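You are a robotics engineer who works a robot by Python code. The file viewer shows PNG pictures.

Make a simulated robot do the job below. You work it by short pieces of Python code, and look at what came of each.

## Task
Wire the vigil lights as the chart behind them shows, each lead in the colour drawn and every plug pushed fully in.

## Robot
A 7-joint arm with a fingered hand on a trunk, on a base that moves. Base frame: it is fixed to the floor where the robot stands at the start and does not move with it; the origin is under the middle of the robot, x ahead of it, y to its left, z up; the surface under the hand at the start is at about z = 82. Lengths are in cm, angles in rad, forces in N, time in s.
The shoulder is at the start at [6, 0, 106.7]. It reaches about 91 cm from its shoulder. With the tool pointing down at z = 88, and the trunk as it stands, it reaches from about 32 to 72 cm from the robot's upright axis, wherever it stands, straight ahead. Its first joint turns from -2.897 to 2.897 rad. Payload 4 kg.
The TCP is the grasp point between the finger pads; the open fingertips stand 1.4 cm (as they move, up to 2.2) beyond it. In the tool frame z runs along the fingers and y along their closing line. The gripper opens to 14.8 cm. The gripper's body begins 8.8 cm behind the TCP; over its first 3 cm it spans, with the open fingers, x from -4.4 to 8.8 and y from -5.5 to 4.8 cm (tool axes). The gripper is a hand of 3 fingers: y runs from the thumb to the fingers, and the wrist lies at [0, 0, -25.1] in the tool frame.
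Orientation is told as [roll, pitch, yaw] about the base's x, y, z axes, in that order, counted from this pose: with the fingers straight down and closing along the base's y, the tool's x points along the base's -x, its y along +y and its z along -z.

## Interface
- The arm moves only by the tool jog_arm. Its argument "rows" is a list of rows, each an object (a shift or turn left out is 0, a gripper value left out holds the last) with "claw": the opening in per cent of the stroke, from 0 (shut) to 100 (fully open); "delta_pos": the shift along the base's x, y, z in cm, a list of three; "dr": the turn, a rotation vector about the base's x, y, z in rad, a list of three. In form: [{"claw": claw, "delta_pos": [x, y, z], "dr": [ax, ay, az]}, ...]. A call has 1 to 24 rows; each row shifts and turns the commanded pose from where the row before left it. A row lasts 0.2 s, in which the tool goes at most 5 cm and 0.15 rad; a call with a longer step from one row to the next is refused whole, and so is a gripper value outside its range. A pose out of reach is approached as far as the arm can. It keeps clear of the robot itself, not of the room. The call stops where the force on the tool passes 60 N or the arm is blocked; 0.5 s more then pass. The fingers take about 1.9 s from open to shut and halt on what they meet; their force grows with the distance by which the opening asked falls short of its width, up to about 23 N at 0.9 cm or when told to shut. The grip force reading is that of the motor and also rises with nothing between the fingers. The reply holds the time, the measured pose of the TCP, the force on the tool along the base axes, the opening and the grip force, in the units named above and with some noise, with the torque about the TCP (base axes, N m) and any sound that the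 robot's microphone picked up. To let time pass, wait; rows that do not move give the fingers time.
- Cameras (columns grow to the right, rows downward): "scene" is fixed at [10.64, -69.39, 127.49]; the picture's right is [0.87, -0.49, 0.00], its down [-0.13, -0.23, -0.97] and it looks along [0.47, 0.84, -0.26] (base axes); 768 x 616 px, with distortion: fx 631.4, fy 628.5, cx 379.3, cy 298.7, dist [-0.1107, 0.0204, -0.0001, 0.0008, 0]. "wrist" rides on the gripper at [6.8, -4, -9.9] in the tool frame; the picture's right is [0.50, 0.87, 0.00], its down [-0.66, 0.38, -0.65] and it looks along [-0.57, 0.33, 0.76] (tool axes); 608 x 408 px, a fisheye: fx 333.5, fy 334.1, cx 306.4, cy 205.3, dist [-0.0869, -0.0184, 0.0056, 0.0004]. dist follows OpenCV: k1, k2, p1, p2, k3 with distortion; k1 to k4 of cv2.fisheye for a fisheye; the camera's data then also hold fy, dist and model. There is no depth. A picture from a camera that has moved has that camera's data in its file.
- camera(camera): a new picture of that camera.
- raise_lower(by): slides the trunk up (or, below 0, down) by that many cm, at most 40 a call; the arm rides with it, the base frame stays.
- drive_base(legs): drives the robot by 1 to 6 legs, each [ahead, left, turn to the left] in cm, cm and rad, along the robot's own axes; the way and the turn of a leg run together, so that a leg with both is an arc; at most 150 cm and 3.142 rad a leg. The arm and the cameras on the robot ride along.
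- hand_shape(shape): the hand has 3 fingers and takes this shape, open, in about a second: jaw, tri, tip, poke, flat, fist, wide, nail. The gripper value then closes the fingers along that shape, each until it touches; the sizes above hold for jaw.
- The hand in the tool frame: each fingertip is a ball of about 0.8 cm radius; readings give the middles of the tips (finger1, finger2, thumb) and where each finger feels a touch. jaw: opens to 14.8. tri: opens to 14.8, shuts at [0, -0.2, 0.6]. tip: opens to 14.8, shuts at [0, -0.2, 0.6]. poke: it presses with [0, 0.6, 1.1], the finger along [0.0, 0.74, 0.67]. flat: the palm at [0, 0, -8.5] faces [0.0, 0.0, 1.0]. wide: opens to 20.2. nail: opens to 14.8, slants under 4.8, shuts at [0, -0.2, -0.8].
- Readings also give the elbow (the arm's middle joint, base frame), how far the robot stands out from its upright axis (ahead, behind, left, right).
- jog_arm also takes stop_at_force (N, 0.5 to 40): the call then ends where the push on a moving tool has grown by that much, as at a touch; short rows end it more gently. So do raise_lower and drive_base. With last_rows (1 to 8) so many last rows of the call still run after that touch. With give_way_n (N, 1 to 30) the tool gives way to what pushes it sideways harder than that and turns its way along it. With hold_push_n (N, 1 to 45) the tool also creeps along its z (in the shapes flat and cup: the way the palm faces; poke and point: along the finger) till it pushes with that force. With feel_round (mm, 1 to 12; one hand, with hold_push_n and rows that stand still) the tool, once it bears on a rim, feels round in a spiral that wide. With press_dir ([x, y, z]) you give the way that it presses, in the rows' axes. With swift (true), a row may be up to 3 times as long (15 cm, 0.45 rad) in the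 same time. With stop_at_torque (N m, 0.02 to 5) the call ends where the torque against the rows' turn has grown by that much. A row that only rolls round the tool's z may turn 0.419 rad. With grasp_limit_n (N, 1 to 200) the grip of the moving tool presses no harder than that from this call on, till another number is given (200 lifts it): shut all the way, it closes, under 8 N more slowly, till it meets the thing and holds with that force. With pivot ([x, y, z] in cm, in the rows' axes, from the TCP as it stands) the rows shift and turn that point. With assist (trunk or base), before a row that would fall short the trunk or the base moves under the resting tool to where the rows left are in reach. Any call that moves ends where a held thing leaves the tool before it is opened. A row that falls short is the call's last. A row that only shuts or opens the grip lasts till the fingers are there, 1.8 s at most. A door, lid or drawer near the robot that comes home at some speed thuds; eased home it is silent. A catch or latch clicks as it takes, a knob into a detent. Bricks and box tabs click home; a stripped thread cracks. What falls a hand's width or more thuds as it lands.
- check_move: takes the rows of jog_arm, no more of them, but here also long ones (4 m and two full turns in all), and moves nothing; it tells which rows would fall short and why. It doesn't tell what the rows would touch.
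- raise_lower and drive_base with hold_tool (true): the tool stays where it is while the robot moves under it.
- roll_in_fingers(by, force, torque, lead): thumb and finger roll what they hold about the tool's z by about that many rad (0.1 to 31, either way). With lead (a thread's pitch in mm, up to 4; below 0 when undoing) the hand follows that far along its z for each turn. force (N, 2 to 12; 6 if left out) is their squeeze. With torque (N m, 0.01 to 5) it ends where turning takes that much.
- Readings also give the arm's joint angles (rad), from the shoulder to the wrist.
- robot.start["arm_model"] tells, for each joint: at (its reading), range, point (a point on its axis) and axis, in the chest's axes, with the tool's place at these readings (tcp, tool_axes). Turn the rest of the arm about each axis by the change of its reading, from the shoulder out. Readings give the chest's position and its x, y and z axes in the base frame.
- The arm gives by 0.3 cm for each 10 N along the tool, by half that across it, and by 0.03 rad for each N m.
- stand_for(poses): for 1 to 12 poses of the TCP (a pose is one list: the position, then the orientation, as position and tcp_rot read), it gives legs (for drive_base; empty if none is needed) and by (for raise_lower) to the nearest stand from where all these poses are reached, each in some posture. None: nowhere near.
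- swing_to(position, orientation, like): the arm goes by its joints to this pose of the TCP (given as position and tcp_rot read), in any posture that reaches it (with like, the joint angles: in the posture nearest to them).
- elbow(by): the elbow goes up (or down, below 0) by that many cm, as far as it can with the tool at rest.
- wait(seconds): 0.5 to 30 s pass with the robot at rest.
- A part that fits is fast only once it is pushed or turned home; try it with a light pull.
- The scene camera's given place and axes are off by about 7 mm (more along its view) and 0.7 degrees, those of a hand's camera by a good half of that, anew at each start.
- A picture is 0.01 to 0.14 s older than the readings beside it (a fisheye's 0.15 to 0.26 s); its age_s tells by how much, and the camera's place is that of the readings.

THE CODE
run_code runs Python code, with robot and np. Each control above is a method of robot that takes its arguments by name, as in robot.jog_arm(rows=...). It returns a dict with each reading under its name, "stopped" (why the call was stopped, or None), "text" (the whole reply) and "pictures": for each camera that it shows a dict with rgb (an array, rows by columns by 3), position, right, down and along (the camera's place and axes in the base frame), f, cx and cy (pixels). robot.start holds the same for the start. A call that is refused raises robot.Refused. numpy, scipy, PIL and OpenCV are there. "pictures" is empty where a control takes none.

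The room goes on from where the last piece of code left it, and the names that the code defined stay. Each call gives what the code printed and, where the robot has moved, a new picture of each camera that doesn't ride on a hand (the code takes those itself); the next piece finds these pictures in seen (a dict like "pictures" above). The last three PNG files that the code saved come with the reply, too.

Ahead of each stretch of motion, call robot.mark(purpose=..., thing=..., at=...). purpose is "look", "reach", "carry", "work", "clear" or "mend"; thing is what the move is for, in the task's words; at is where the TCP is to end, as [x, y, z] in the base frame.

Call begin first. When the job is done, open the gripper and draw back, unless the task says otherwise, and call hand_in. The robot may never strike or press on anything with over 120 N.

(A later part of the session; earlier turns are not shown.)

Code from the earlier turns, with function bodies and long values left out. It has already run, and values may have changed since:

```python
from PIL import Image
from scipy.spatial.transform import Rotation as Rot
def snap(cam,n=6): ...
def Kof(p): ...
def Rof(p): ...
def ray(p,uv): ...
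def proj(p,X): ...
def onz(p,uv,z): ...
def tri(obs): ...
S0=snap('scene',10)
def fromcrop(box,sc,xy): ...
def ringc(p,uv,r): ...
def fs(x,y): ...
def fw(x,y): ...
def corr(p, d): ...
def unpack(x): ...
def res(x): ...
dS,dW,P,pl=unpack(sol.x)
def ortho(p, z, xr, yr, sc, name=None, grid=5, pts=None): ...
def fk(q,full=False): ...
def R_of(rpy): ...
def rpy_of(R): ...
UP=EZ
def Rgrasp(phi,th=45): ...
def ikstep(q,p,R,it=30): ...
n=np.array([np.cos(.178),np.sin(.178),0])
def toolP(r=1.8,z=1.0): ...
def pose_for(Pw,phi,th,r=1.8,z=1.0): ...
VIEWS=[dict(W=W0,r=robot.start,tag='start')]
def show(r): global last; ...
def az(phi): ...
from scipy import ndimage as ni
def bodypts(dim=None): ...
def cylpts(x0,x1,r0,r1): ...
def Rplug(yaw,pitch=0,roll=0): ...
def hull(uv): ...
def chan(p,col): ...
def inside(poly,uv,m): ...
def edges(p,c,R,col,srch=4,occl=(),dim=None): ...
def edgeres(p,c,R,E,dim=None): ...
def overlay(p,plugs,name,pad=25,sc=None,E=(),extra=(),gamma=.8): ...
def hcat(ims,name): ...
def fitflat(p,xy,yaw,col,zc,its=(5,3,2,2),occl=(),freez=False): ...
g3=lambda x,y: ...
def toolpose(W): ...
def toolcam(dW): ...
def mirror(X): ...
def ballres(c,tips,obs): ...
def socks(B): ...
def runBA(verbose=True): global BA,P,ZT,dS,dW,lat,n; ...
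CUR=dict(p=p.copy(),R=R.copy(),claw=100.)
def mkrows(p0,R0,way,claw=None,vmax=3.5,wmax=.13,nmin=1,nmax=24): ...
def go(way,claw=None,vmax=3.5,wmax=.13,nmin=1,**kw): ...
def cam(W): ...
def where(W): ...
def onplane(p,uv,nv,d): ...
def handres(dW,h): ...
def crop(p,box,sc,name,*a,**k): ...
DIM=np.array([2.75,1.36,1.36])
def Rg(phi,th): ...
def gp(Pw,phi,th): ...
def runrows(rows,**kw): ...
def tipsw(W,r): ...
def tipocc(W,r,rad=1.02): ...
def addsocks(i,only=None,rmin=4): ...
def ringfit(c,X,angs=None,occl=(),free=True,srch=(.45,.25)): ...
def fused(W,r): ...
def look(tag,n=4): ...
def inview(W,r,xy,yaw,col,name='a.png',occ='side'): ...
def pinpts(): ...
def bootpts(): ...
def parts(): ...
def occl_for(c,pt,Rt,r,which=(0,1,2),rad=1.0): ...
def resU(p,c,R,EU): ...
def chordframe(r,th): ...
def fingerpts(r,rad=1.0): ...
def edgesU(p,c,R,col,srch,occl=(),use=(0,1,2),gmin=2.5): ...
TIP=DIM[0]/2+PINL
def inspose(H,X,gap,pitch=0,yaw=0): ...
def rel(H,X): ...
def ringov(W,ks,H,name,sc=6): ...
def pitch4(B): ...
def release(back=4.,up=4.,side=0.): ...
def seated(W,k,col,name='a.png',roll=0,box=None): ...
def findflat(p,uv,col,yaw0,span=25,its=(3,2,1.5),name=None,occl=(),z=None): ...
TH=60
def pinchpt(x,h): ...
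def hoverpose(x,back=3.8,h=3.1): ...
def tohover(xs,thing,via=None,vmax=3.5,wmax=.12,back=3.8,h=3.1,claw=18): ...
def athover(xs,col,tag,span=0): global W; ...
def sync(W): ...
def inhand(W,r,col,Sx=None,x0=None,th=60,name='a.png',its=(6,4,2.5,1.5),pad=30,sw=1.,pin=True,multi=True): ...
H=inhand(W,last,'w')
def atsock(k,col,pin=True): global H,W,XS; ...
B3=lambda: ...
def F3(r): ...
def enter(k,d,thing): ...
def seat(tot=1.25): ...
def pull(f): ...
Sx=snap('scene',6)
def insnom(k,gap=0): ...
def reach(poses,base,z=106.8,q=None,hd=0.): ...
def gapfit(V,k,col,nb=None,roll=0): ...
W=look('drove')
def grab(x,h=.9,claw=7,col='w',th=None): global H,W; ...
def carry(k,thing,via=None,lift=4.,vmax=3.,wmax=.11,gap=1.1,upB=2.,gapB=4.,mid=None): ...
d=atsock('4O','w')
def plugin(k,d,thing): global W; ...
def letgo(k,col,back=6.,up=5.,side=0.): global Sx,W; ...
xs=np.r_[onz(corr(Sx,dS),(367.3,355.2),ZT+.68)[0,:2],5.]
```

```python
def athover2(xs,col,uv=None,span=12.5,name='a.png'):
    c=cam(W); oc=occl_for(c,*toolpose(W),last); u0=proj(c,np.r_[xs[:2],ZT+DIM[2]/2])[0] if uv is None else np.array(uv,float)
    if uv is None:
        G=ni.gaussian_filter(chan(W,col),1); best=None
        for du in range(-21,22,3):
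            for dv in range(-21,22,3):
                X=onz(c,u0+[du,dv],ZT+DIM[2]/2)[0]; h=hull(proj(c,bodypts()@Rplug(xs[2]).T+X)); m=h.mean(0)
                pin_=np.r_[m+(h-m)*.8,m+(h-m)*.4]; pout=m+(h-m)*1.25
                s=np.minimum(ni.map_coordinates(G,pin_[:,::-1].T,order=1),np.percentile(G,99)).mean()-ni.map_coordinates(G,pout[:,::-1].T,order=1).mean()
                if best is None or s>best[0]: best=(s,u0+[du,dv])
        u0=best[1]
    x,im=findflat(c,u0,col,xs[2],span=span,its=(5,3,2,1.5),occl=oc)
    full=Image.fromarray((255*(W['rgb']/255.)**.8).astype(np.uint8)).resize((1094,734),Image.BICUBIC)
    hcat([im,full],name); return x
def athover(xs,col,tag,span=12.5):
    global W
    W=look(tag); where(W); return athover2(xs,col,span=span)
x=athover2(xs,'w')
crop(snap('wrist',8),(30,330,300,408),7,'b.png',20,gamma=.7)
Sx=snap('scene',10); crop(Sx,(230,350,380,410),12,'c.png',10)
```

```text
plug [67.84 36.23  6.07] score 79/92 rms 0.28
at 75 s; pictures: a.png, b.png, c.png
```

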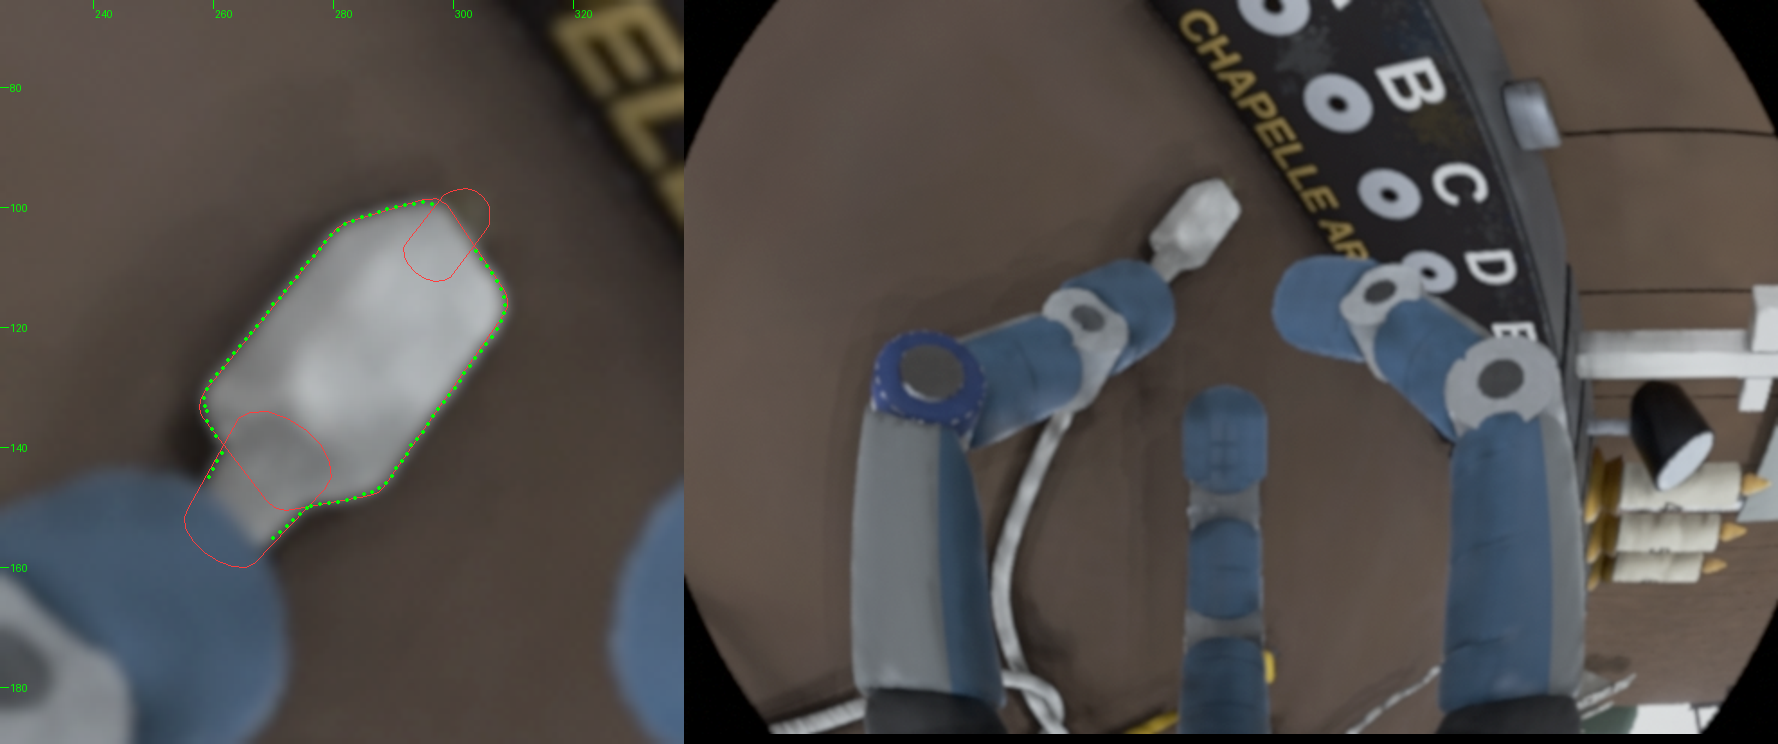

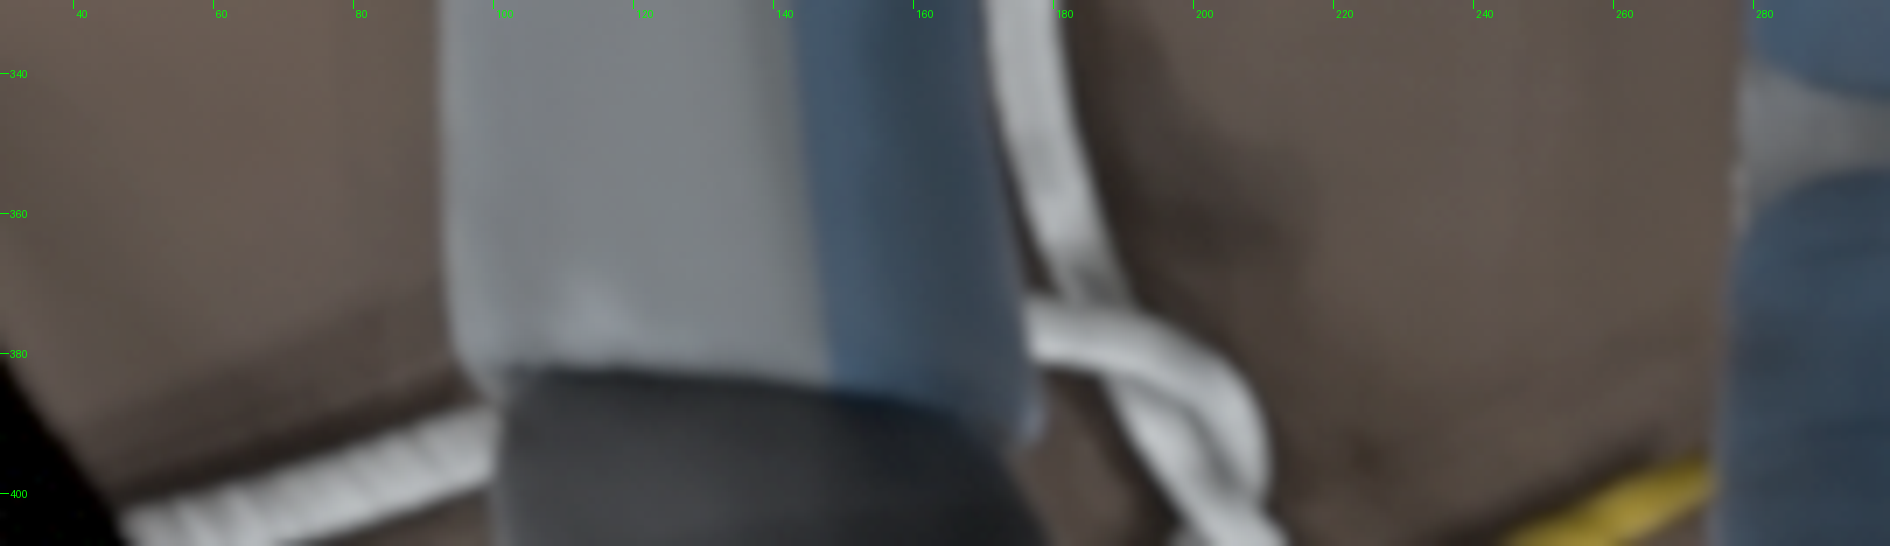

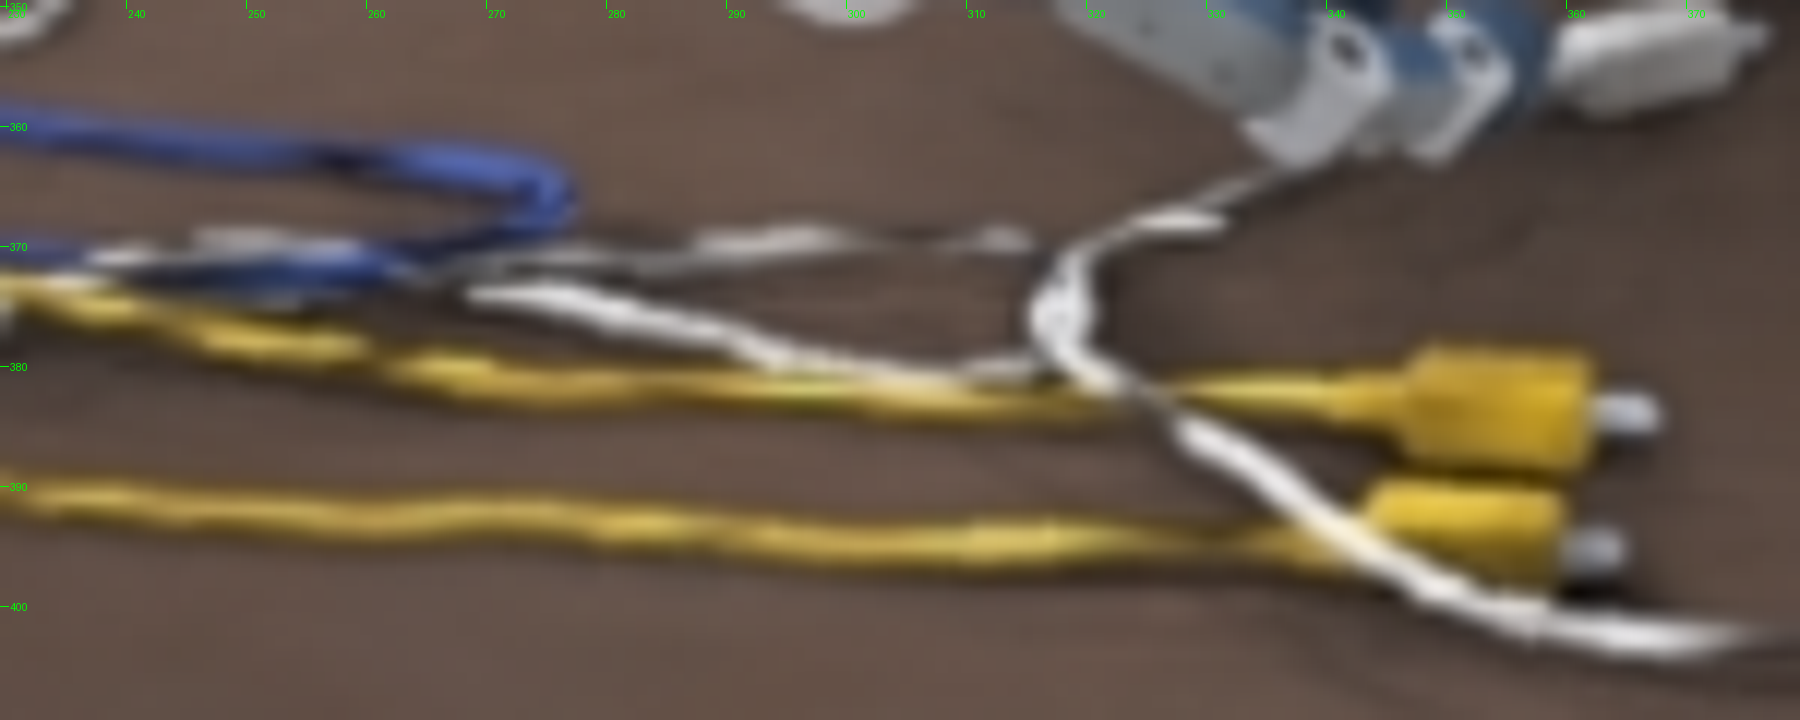

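```python
Sx=snap('scene',24)
def sharp(p,a=.8,s=.9):
    q=dict(p); f=p['rgb'].astype(float); q['rgb']=np.clip(f+a*(f-ni.gaussian_filter(f,(s,s,0))),0,255).astype(np.uint8); return q
crop(sharp(Sx),(160,352,290,408),14.5,'a.png',10)
crop(sharp(Sx),(160,310,290,366),14.5,'b.png',10)
crop(sharp(S0),(190,332,290,394),18,'c.png',10)
```

```text
at 75 s; pictures: a.png, b.png, c.png
```

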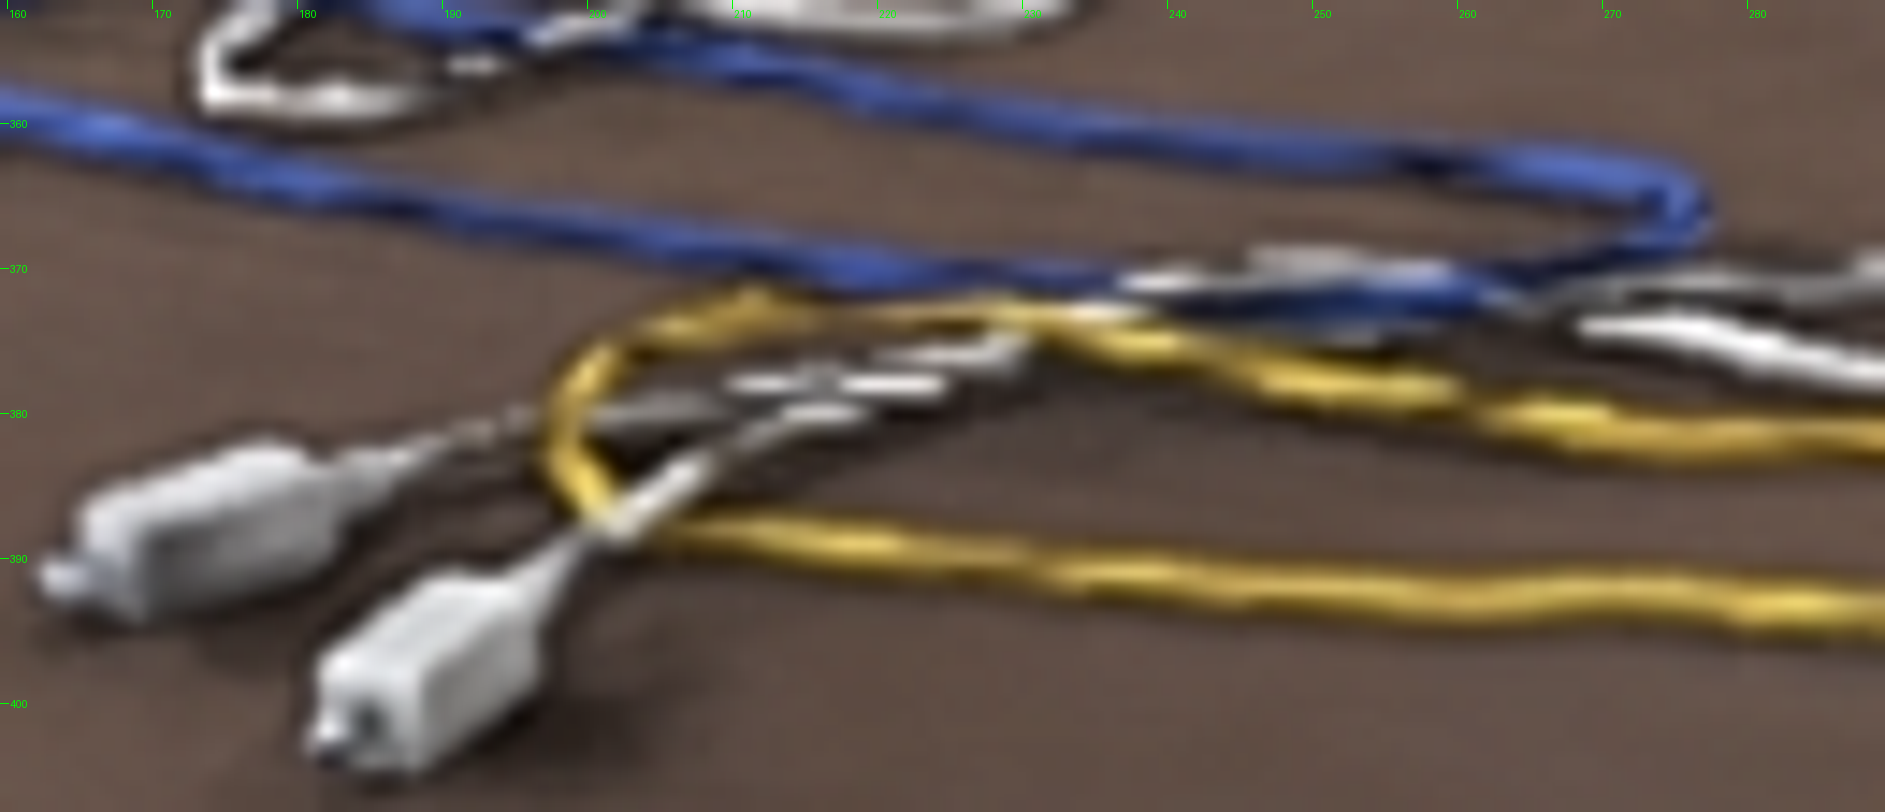

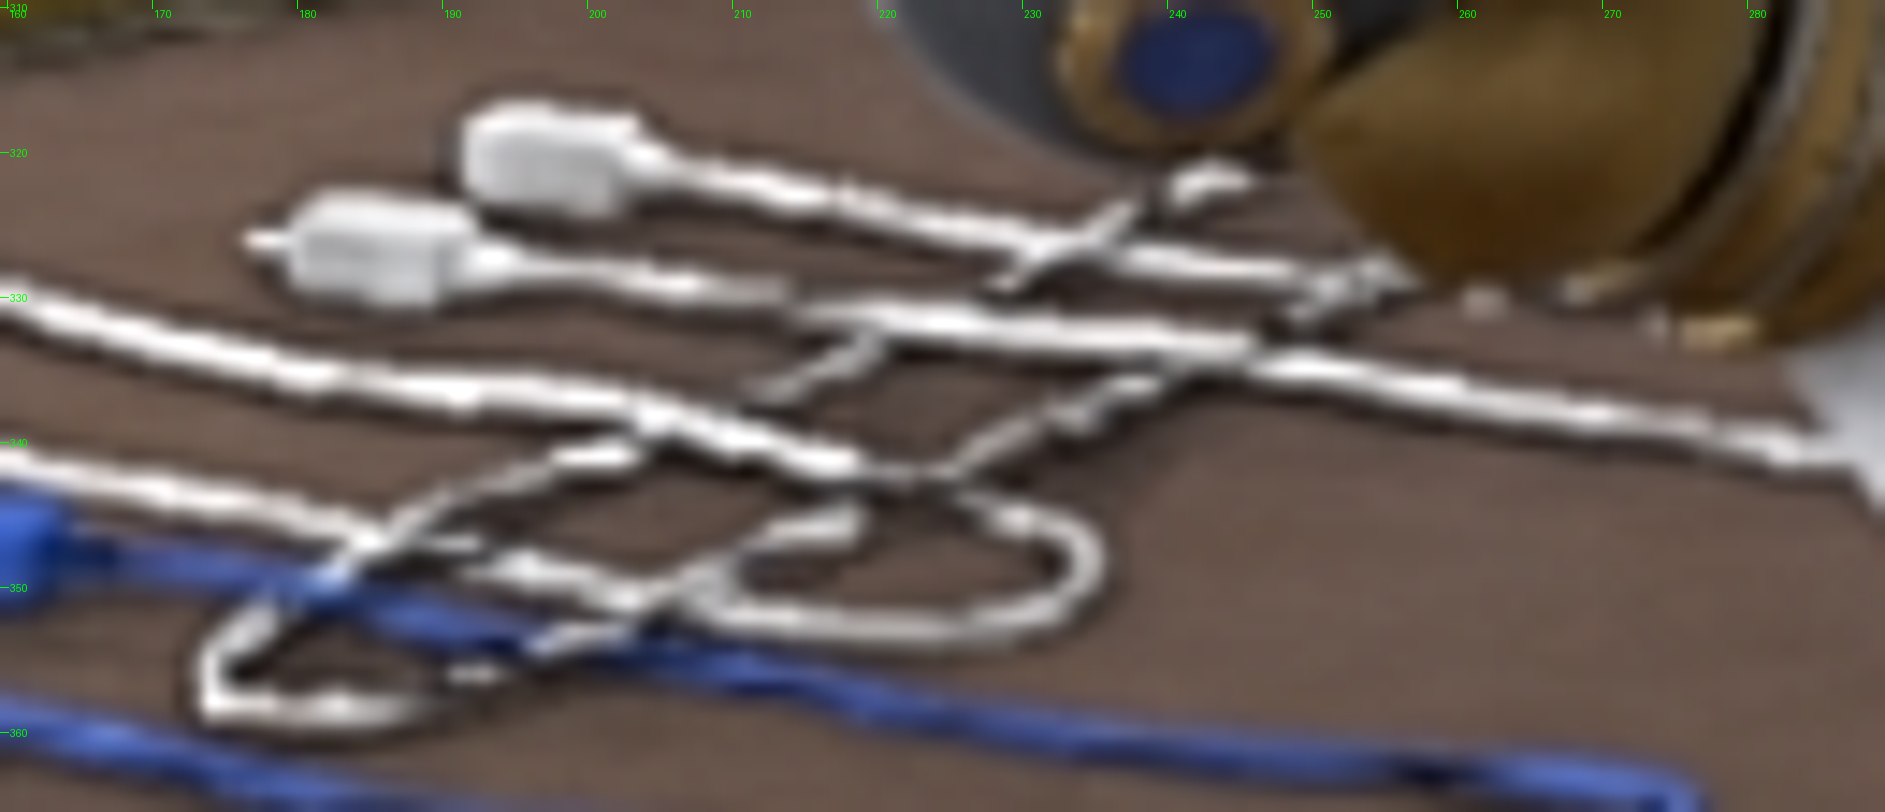

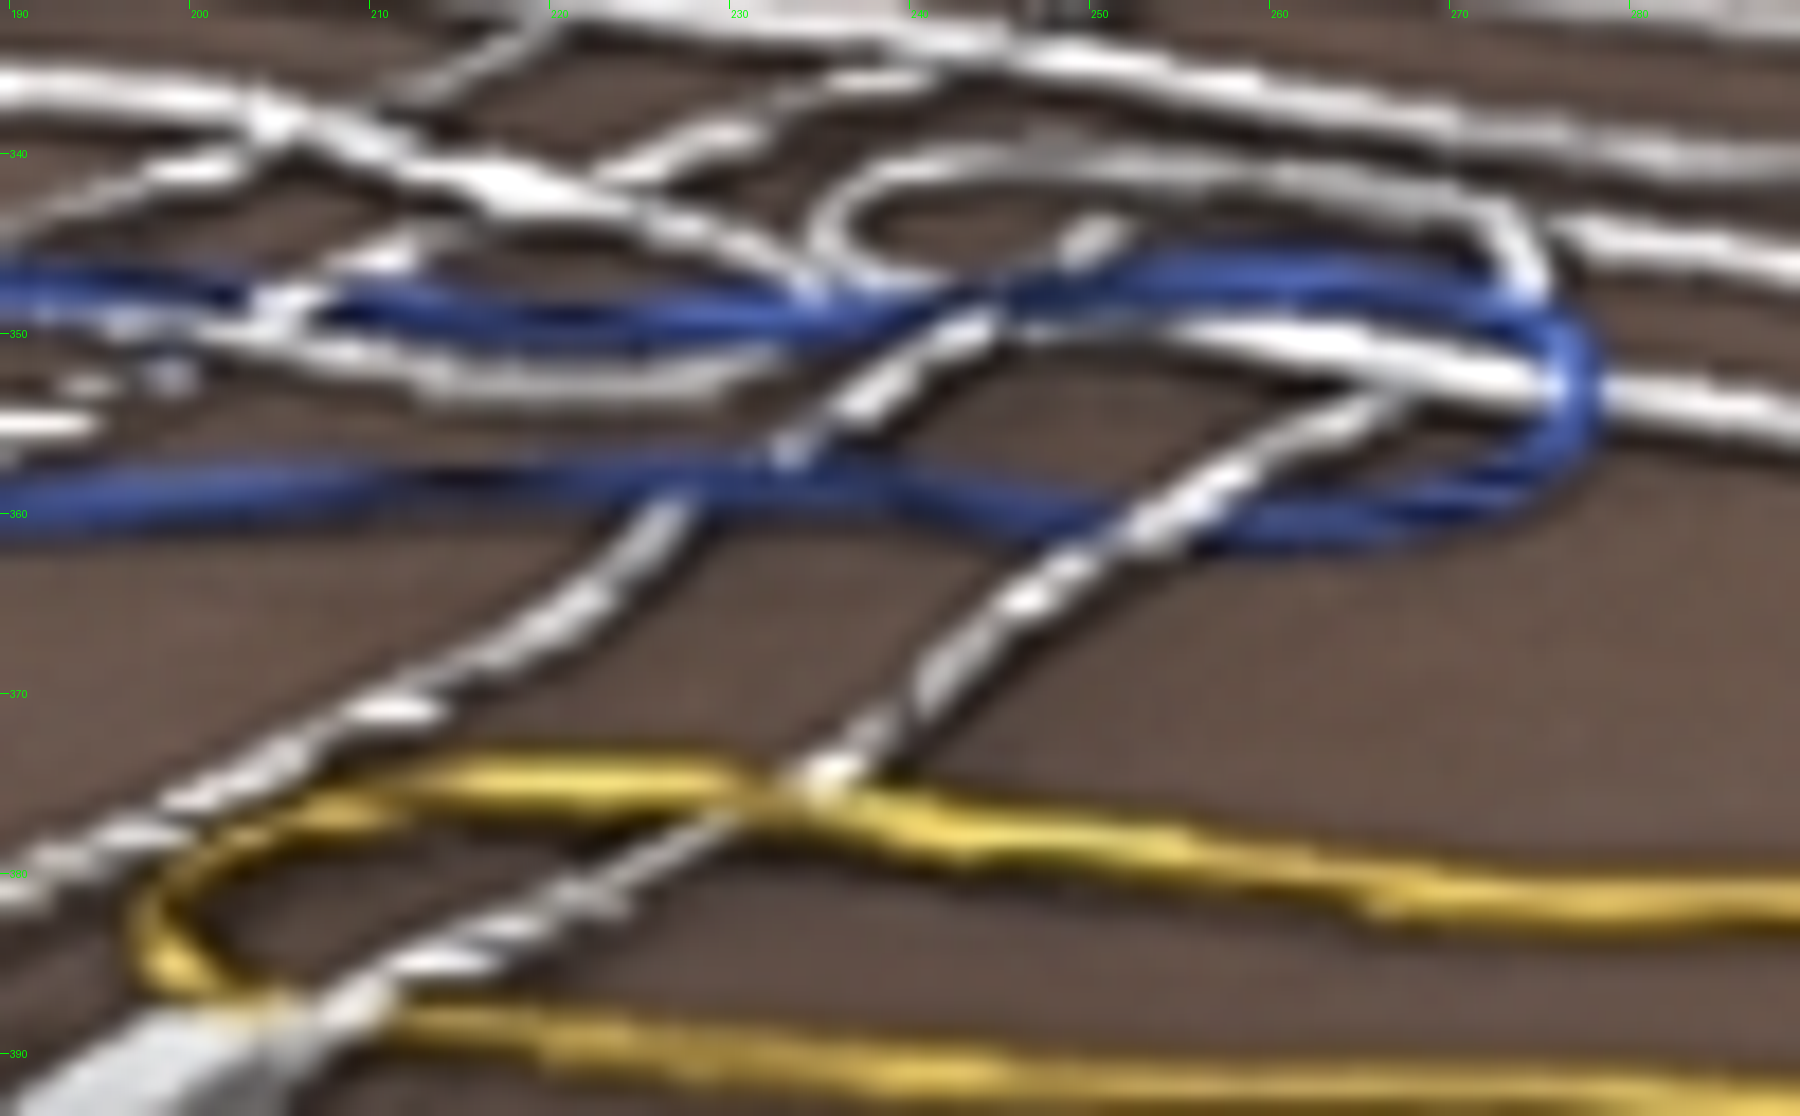

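```python
r=grab(x)
```

```text
t 78.0 stop None pos [67.02, 36.07, 84.06] rot [0.714, 0.842, -2.176] F [0.1, -1.0, 1.0] T [0.03, -0.01, 0.01] w 1.92 g 16.0
   tips [[0.17, 0.11, -0.12], [-0.96, 0.85, 0.46], [-0.03, -1.41, 0.39]] q [-0.286, 0.972, 0.351, 1.737, 0.695, -0.787, 0.438]
    {'mean force': [-0.11, -0.06, 0.74], 'touch': [[-0.35, 0.25, 0.73], [-0.78, 0.26, 0.31], [-0.23, -1.0, 0.4]], "joints allow a turn about the tool's z of": [3.84, -6.283]}
tool(cam) [66.96 36.1  83.97] minus cmd [-0.14 -0.05  0.05] minus reading [-0.06  0.03 -0.09] rot err [-0.22  0.03  0.13]
inhand [ 0.83 -0.02 -0.54 -1.31 -1.33  0.72] sd [0.07 0.05 0.08 2.41 3.95 2.91] n [[25, 24]] score 39 rms 0.35
[67.87 36.19  0.74] [ 9.95  1.78 -5.28]
at 78 s; pictures: scene, a.png
```

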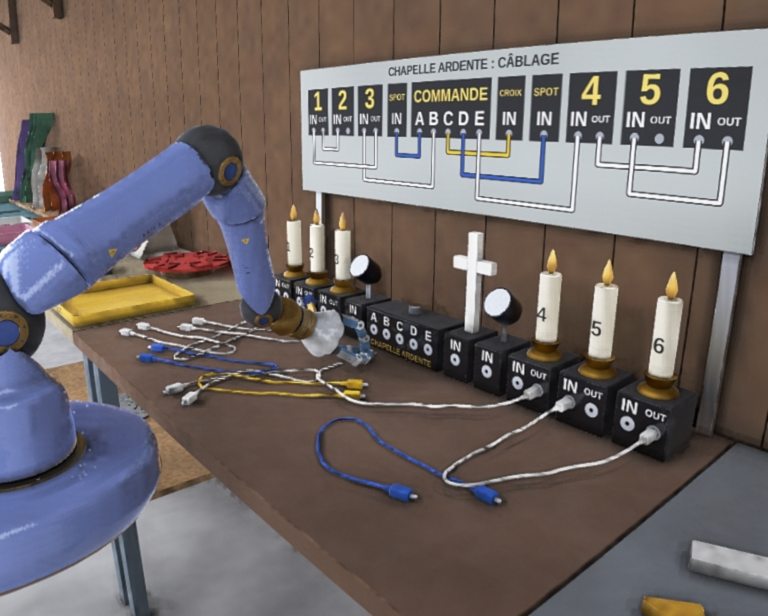

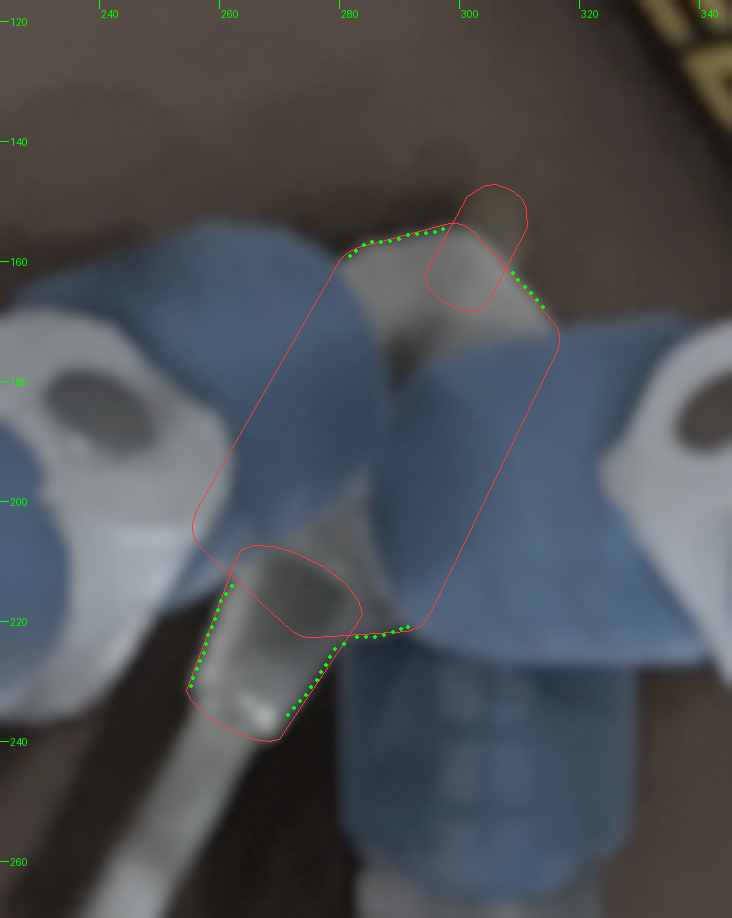

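```python
robot.mark(purpose='carry',thing='white plug to 6 IN',at=insnom('6I')[0].tolist())
rows=[dict(delta_pos=[0,0,.4]),dict(delta_pos=[-.1,0,.9])]
p0=CUR['p']+np.array([-.1,0,1.3])
rows+=mkrows(p0,CUR['R'],[gp([63,35,93],6,60),gp([62,27,101],0,60),gp([66,8,101],-5,60)],vmax=2.6,wmax=.1)
print(len(rows),robot.check_move(rows=rows)['text'])
r=runrows(rows,grasp_limit_n=12)
W=look('mid w4'); where(W); H=inhand(W,last,'w',x0=H['x'],name=None,pin=False)
hcat([H['im'],Image.fromarray(W['rgb']).resize((1094,734),Image.BICUBIC)],'a.png')
Sx=snap('scene',8); crop(Sx,(130,280,560,510),4.4,'b.png',20)
```

```text
19 every row is in reach
fingertips at the last pose, as now bent (base frame): [[65.9, 8.0, 102.4], [65.9, 6.8, 101.5], [66.0, 9.2, 101.3]]
t 82.3 stop None pos [65.94, 8.01, 102.01] rot [0.706, 0.846, -2.38] F [0.2, 0.6, -0.5] T [0.01, -0.01, -0.02] w 1.76 g 11.6
   tips [[0.27, 0.0, -0.15], [-1.09, 0.65, 0.37], [0.03, -1.57, 0.49]] q [0.239, 0.372, 0.304, 2.077, 0.466, -0.38, 0.585]
    {'touch': [[-0.46, 0.07, 0.52], [-0.85, 0.18, 0.43], [-0.25, -1.03, 0.42]], "joints allow a turn about the tool's z of": [4.363, -6.283]}
tool(cam) [ 65.88   7.98 102.03] minus cmd [-0.03 -0.02 -0.01] minus reading [-0.06 -0.03  0.02] rot err [ 0.13  0.23 -0.18]
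inhand [ 0.89  0.   -0.35 -0.5   3.55  1.08] sd [0.05 0.04 0.09 1.49 2.57 3.4 ] n [[25, 22]] score 33 rms 0.34
at 88 s; pictures: scene, a.png, b.png
```

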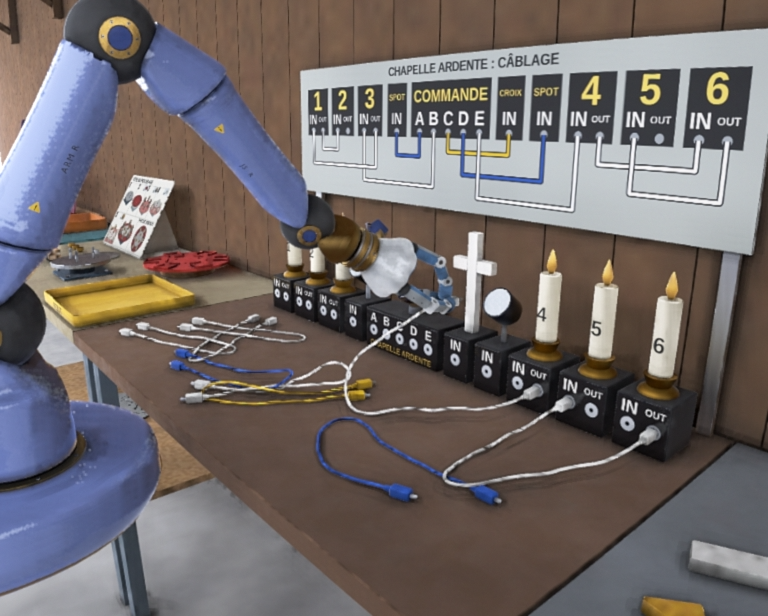

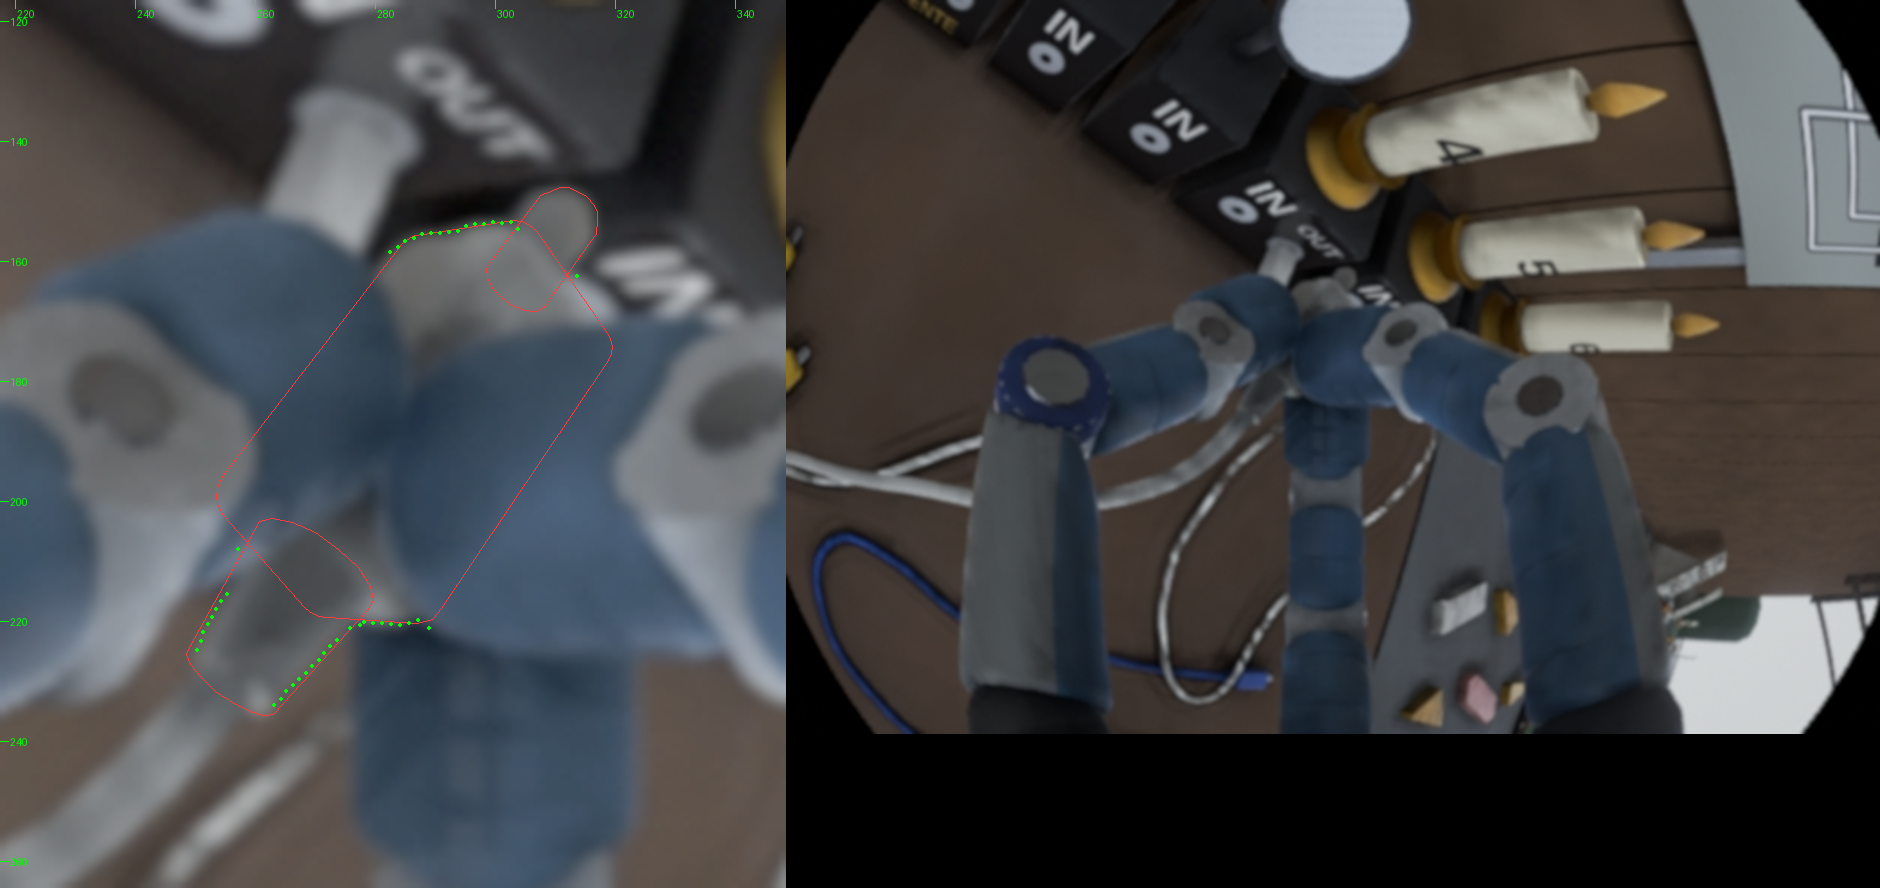

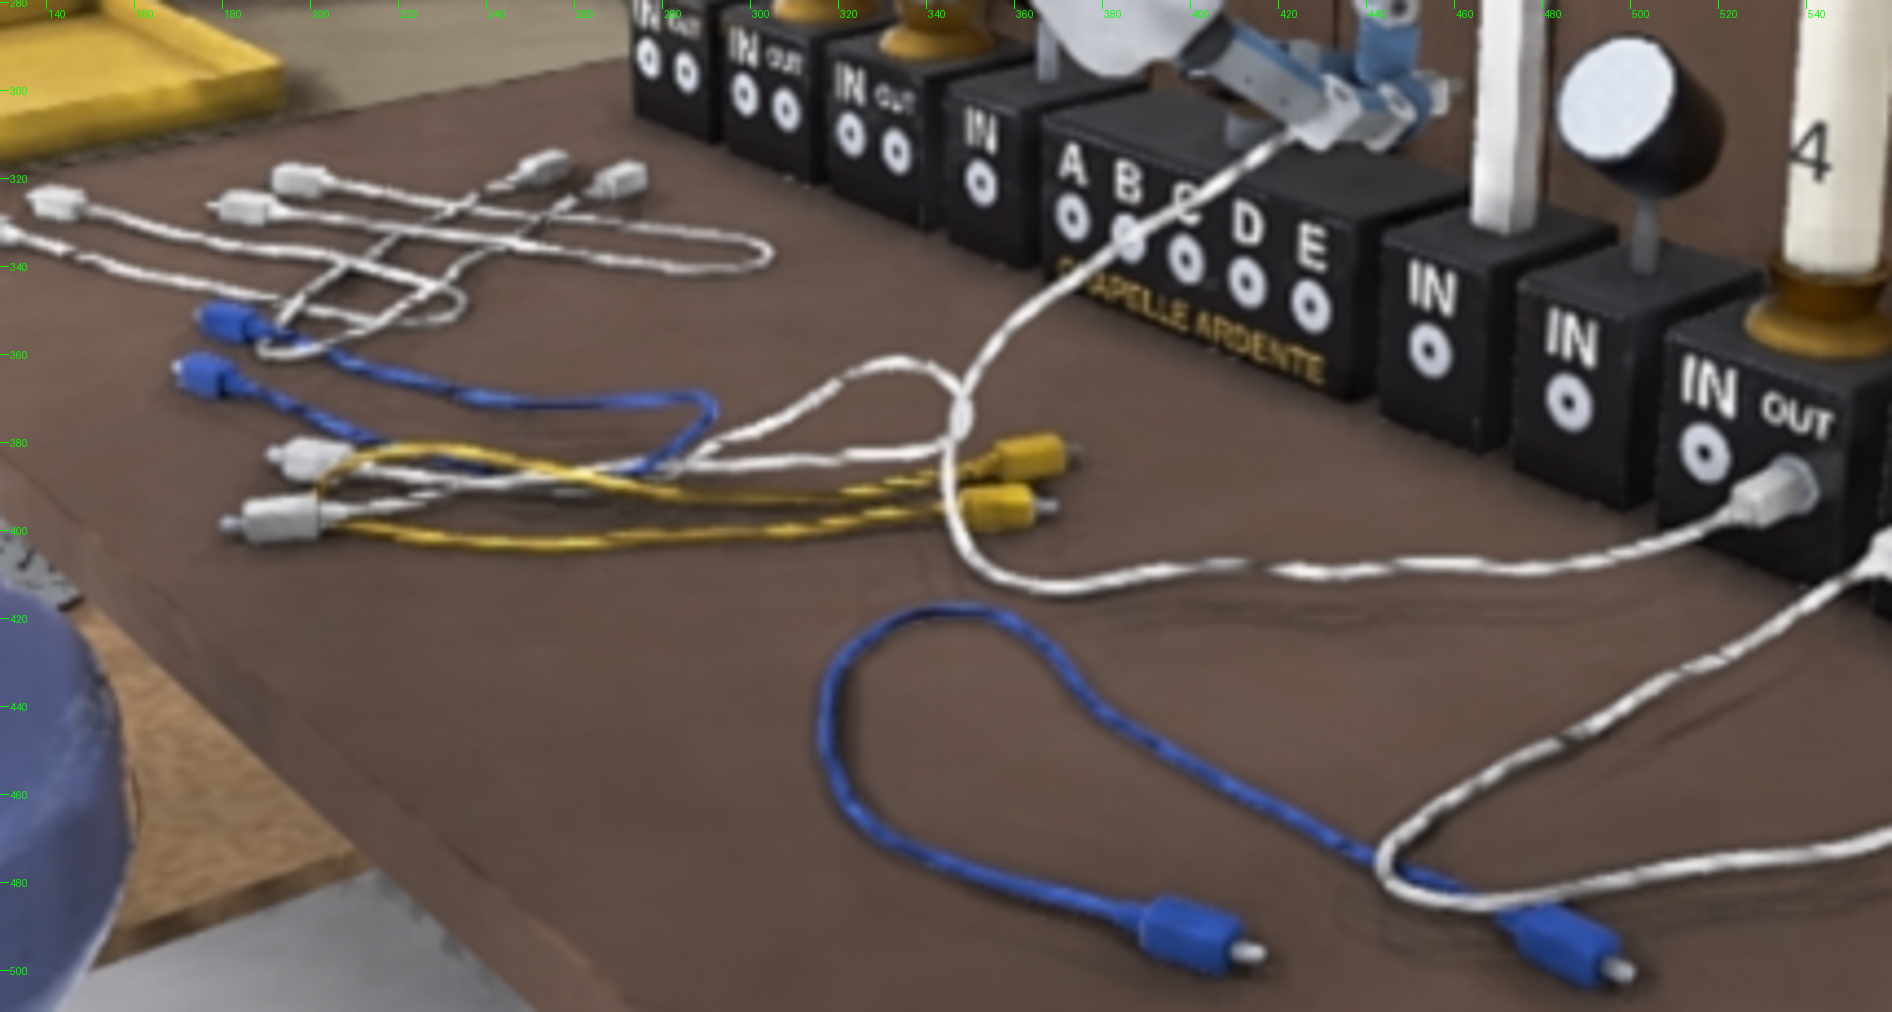

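```python
def topre(k,roll=0.,via=None,gap=1.1,upB=2.,gapB=4.,vmax=3.,wmax=.11,lift=None,thing=None,**kw):
    H['roll']=Rot.from_matrix(Rg(0,TH)@H['R']).as_euler('ZYX',degrees=True)[2]+roll
    pA,RA=inspose(H,P[k],gap); pB,_=inspose(H,P[k]+UP*upB,gapB)
    if thing: robot.mark(purpose='carry',thing=thing,at=(pA+n*(gap+.95)).tolist())
    rows=[];p0=CUR['p'];way=[]
    if lift:
        p0=CUR['p']+UP*1.3; rows=[dict(delta_pos=[0,0,.4]),dict(delta_pos=[0,0,.9])]; way=[(CUR['p']+UP*lift,CUR['R'])]
    way+=(via or [])+[(pB,RA),(pA,RA)]
    rows+=mkrows(p0,CUR['R'],way,vmax=vmax,wmax=wmax)
    ck=rows if len(rows)<=24 else [dict(delta_pos=np.sum([q['delta_pos'] for q in rows[i:i+3]],0).tolist(),dr=np.sum([q.get('dr',[0,0,0]) for q in rows[i:i+3]],0).tolist()) for i in range(0,len(rows),3)]
    t=robot.check_move(rows=ck)['text']
    if not t.startswith('every row'): print(t); return None
    for i in range(0,len(rows),24):
        r=runrows(rows[i:i+24],**kw)
        if r['stopped']: break
    return r
H['x']=np.array([.87,0,-.42,0,1,0]); m,Rc=chordframe(last,60); H['c']=m+Rc@H['x'][:3]; H['R']=Rc@Rplug(*H['x'][3:])
r=topre('6I',roll=-18,via=[gp([71,-8,96],3,60)],vmax=2.5)
if r: d=atsock('6I','w')
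```

```text
t 94.5 stop None pos [78.52, -15.76, 87.14] rot [0.936, 0.582, -1.941] F [0.3, 1.0, 0.8] T [0.02, -0.01, -0.04] w 1.87 g 12.2
   tips [[0.05, -0.04, -0.21], [-1.03, 0.68, 0.41], [-0.01, -1.51, 0.41]] q [0.86, 1.223, 0.745, 1.264, -0.693, -0.073, 0.513]
    {'touch': [None, [-0.8, 0.11, 0.4], [-0.25, -0.96, 0.42]], "joints allow a turn about the tool's z of": [5.411, -5.76]}
tool(cam) [ 78.55 -15.73  87.08] minus cmd [ 0.01 -0.05  0.  ] minus reading [ 0.03  0.03 -0.06] rot err [ 0.1   0.05 -0.05]
inhand [ 0.93 -0.07 -0.42 -4.83  5.5   0.76] sd [0.05 0.04 0.06 1.   1.74 2.54] n [[25, 21, 20]] score 46 rms 0.47
ring off [0.01 0.06] R 1.129 rms 0.011
tip rel (in,left,up) [-1.05 -0.09  0.18] yaw err 0.2 pitch 4.7 roll -21.6
at 95 s; pictures: scene, a.png
```

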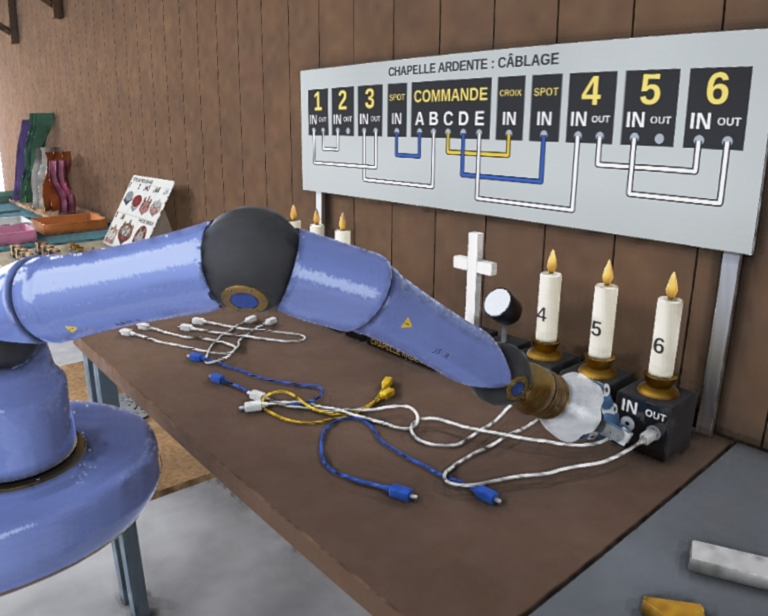

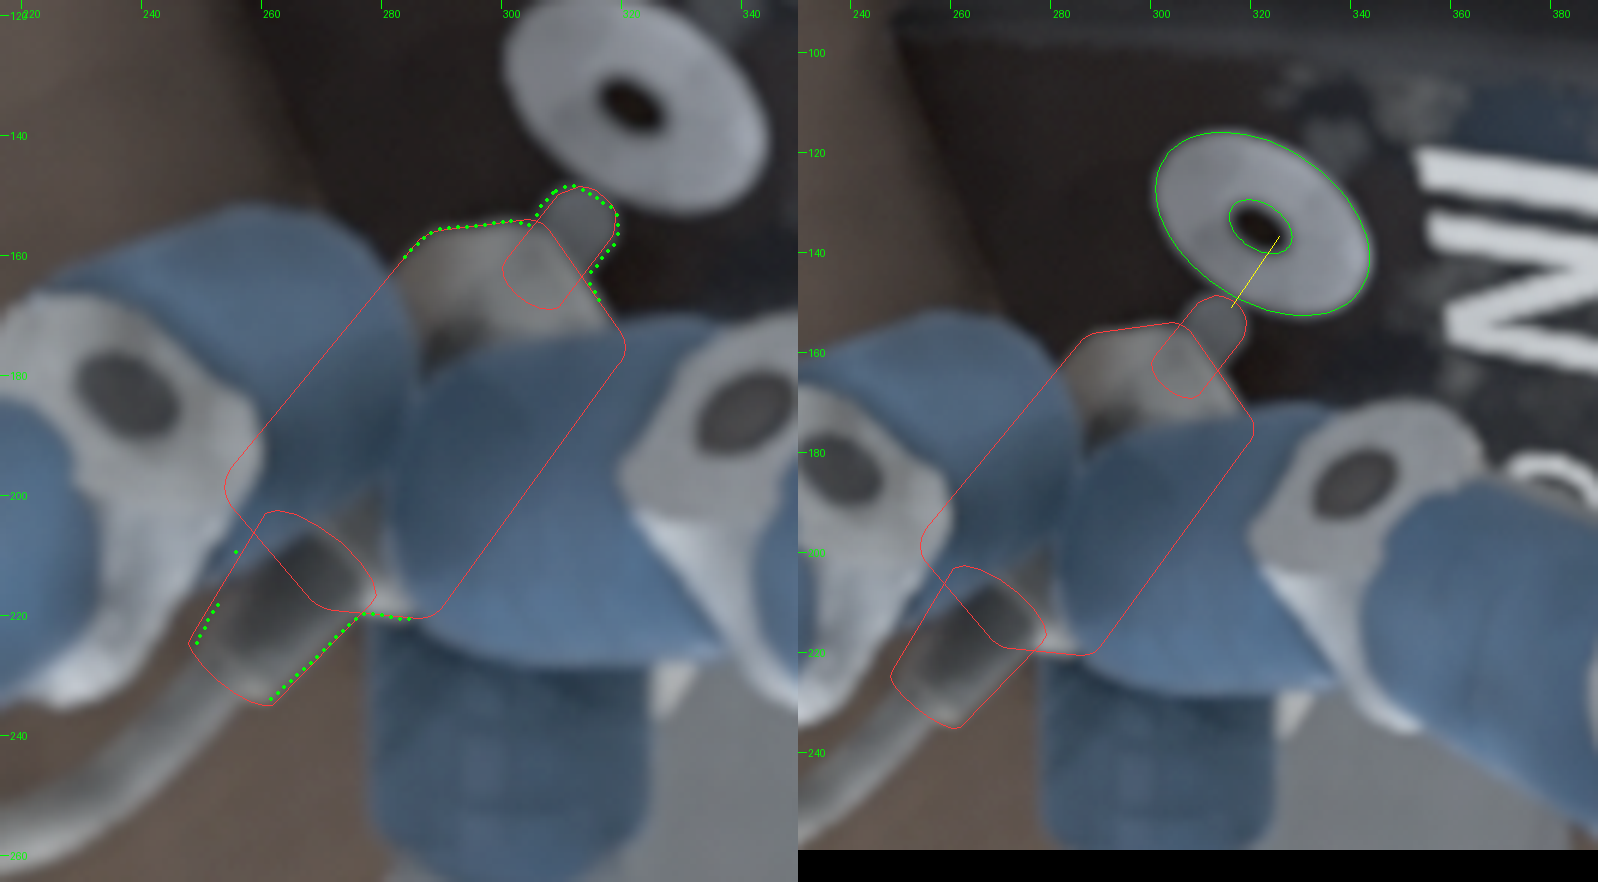

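```python
def enter(k,d,thing):
    robot.mark(purpose='work',thing=thing,at=(CUR['p']+n*(-d[0]+.95)).tolist())
    g=-d[0]; c0=-lat*d[1]-UP*d[2]
    ax=H['Rw'][:,0]; rv=np.cross(ax,n); ang=np.linalg.norm(rv); rv=rv*max(0,ang-np.radians(1.2))/max(ang,1e-6) if ang>np.radians(2.5) else np.zeros(3)
    arm=toolpose(W)[1]@(H['c']+H['R'][:,0]*TIP); c0=c0-(Rot.from_rotvec(rv).apply(arm)-arm)
    rows=[dict(delta_pos=(n*(g-.2)*f+c0*e).tolist(),dr=(rv*e).tolist()) for f,e in((.3,.5),(.35,.4),(.35,.1))]+[dict(delta_pos=(n*.125).tolist()) for _ in range(4)]+[dict(),dict()]
    p0=np.array(last['position'])
    r=runrows(rows,stop_at_force=7); f=F3(r); print('F',f,'travel',(np.array(r['position'])-p0)@B3())
    return (not r['stopped']) and f[0]>-4.2
ok=plugin('6I',d,'push white plug into 6 IN')
```

```text
t 96.7 stop None pos [79.85, -15.35, 87.16] rot [0.876, 0.546, -1.98] F [-4.2, 0.9, 0.2] T [0.02, 0.03, -0.04] w 1.74 g 12.3
   tips [[0.04, -0.03, -0.11], [-1.03, 0.68, 0.41], [-0.03, -1.4, 0.47]] q [0.791, 1.22, 0.71, 1.175, -0.667, 0.028, 0.532]
    {'mean force': [-3.66, 1.0, 0.28], 'touch': [[-0.55, 0.28, 0.55], [-0.83, 0.17, 0.42], [-0.34, -1.12, 0.53]], "joints allow a turn about the tool's z of": [4.363, -4.189]}
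F [-3.41  1.66  0.28] travel [1.38 0.16 0.02]
t 98.8 stop None pos [80.64, -15.18, 87.29] rot [0.874, 0.543, -1.983] F [-10.8, 1.1, 2.7] T [-0.03, 0.12, 0.0] w 1.74 g 11.9
   tips [[-0.03, -0.06, -0.21], [-1.15, 0.54, 0.44], [-0.03, -1.4, 0.47]] q [0.77, 1.244, 0.724, 1.115, -0.668, 0.065, 0.522]
    {'mean force': [-11.11, 0.36, 2.19], 'touch': [[-0.21, -0.32, 0.53], [-0.88, 0.09, 0.4], [-0.28, -1.14, 0.51]], "joints allow a turn about the tool's z of": [4.189, -4.014], 'heard': 'snap'}
F [-10.85   2.41   2.19] heard snap
t 99.9 stop None pos [80.46, -15.16, 87.25] rot [0.878, 0.547, -1.98] F [2.9, 0.8, 1.6] T [0.05, -0.08, -0.03] w 1.69 g 11.6
   tips [[0.09, 0.04, -0.14], [-1.15, 0.75, 0.4], [0.03, -1.4, 0.39]] q [0.777, 1.232, 0.714, 1.143, -0.665, 0.042, 0.527]
    {'mean force': [2.19, 0.83, 1.06], 'touch': [[-0.21, -0.06, 0.61], [-0.96, 0.28, 0.4], [-0.35, -1.01, 0.37]], "joints allow a turn about the tool's z of": [4.189, -4.014]}
pull F [2.31 0.41 1.06]
OK [-2.32  0.44  1.39]
at 100 s; pictures: scene, b.png
```

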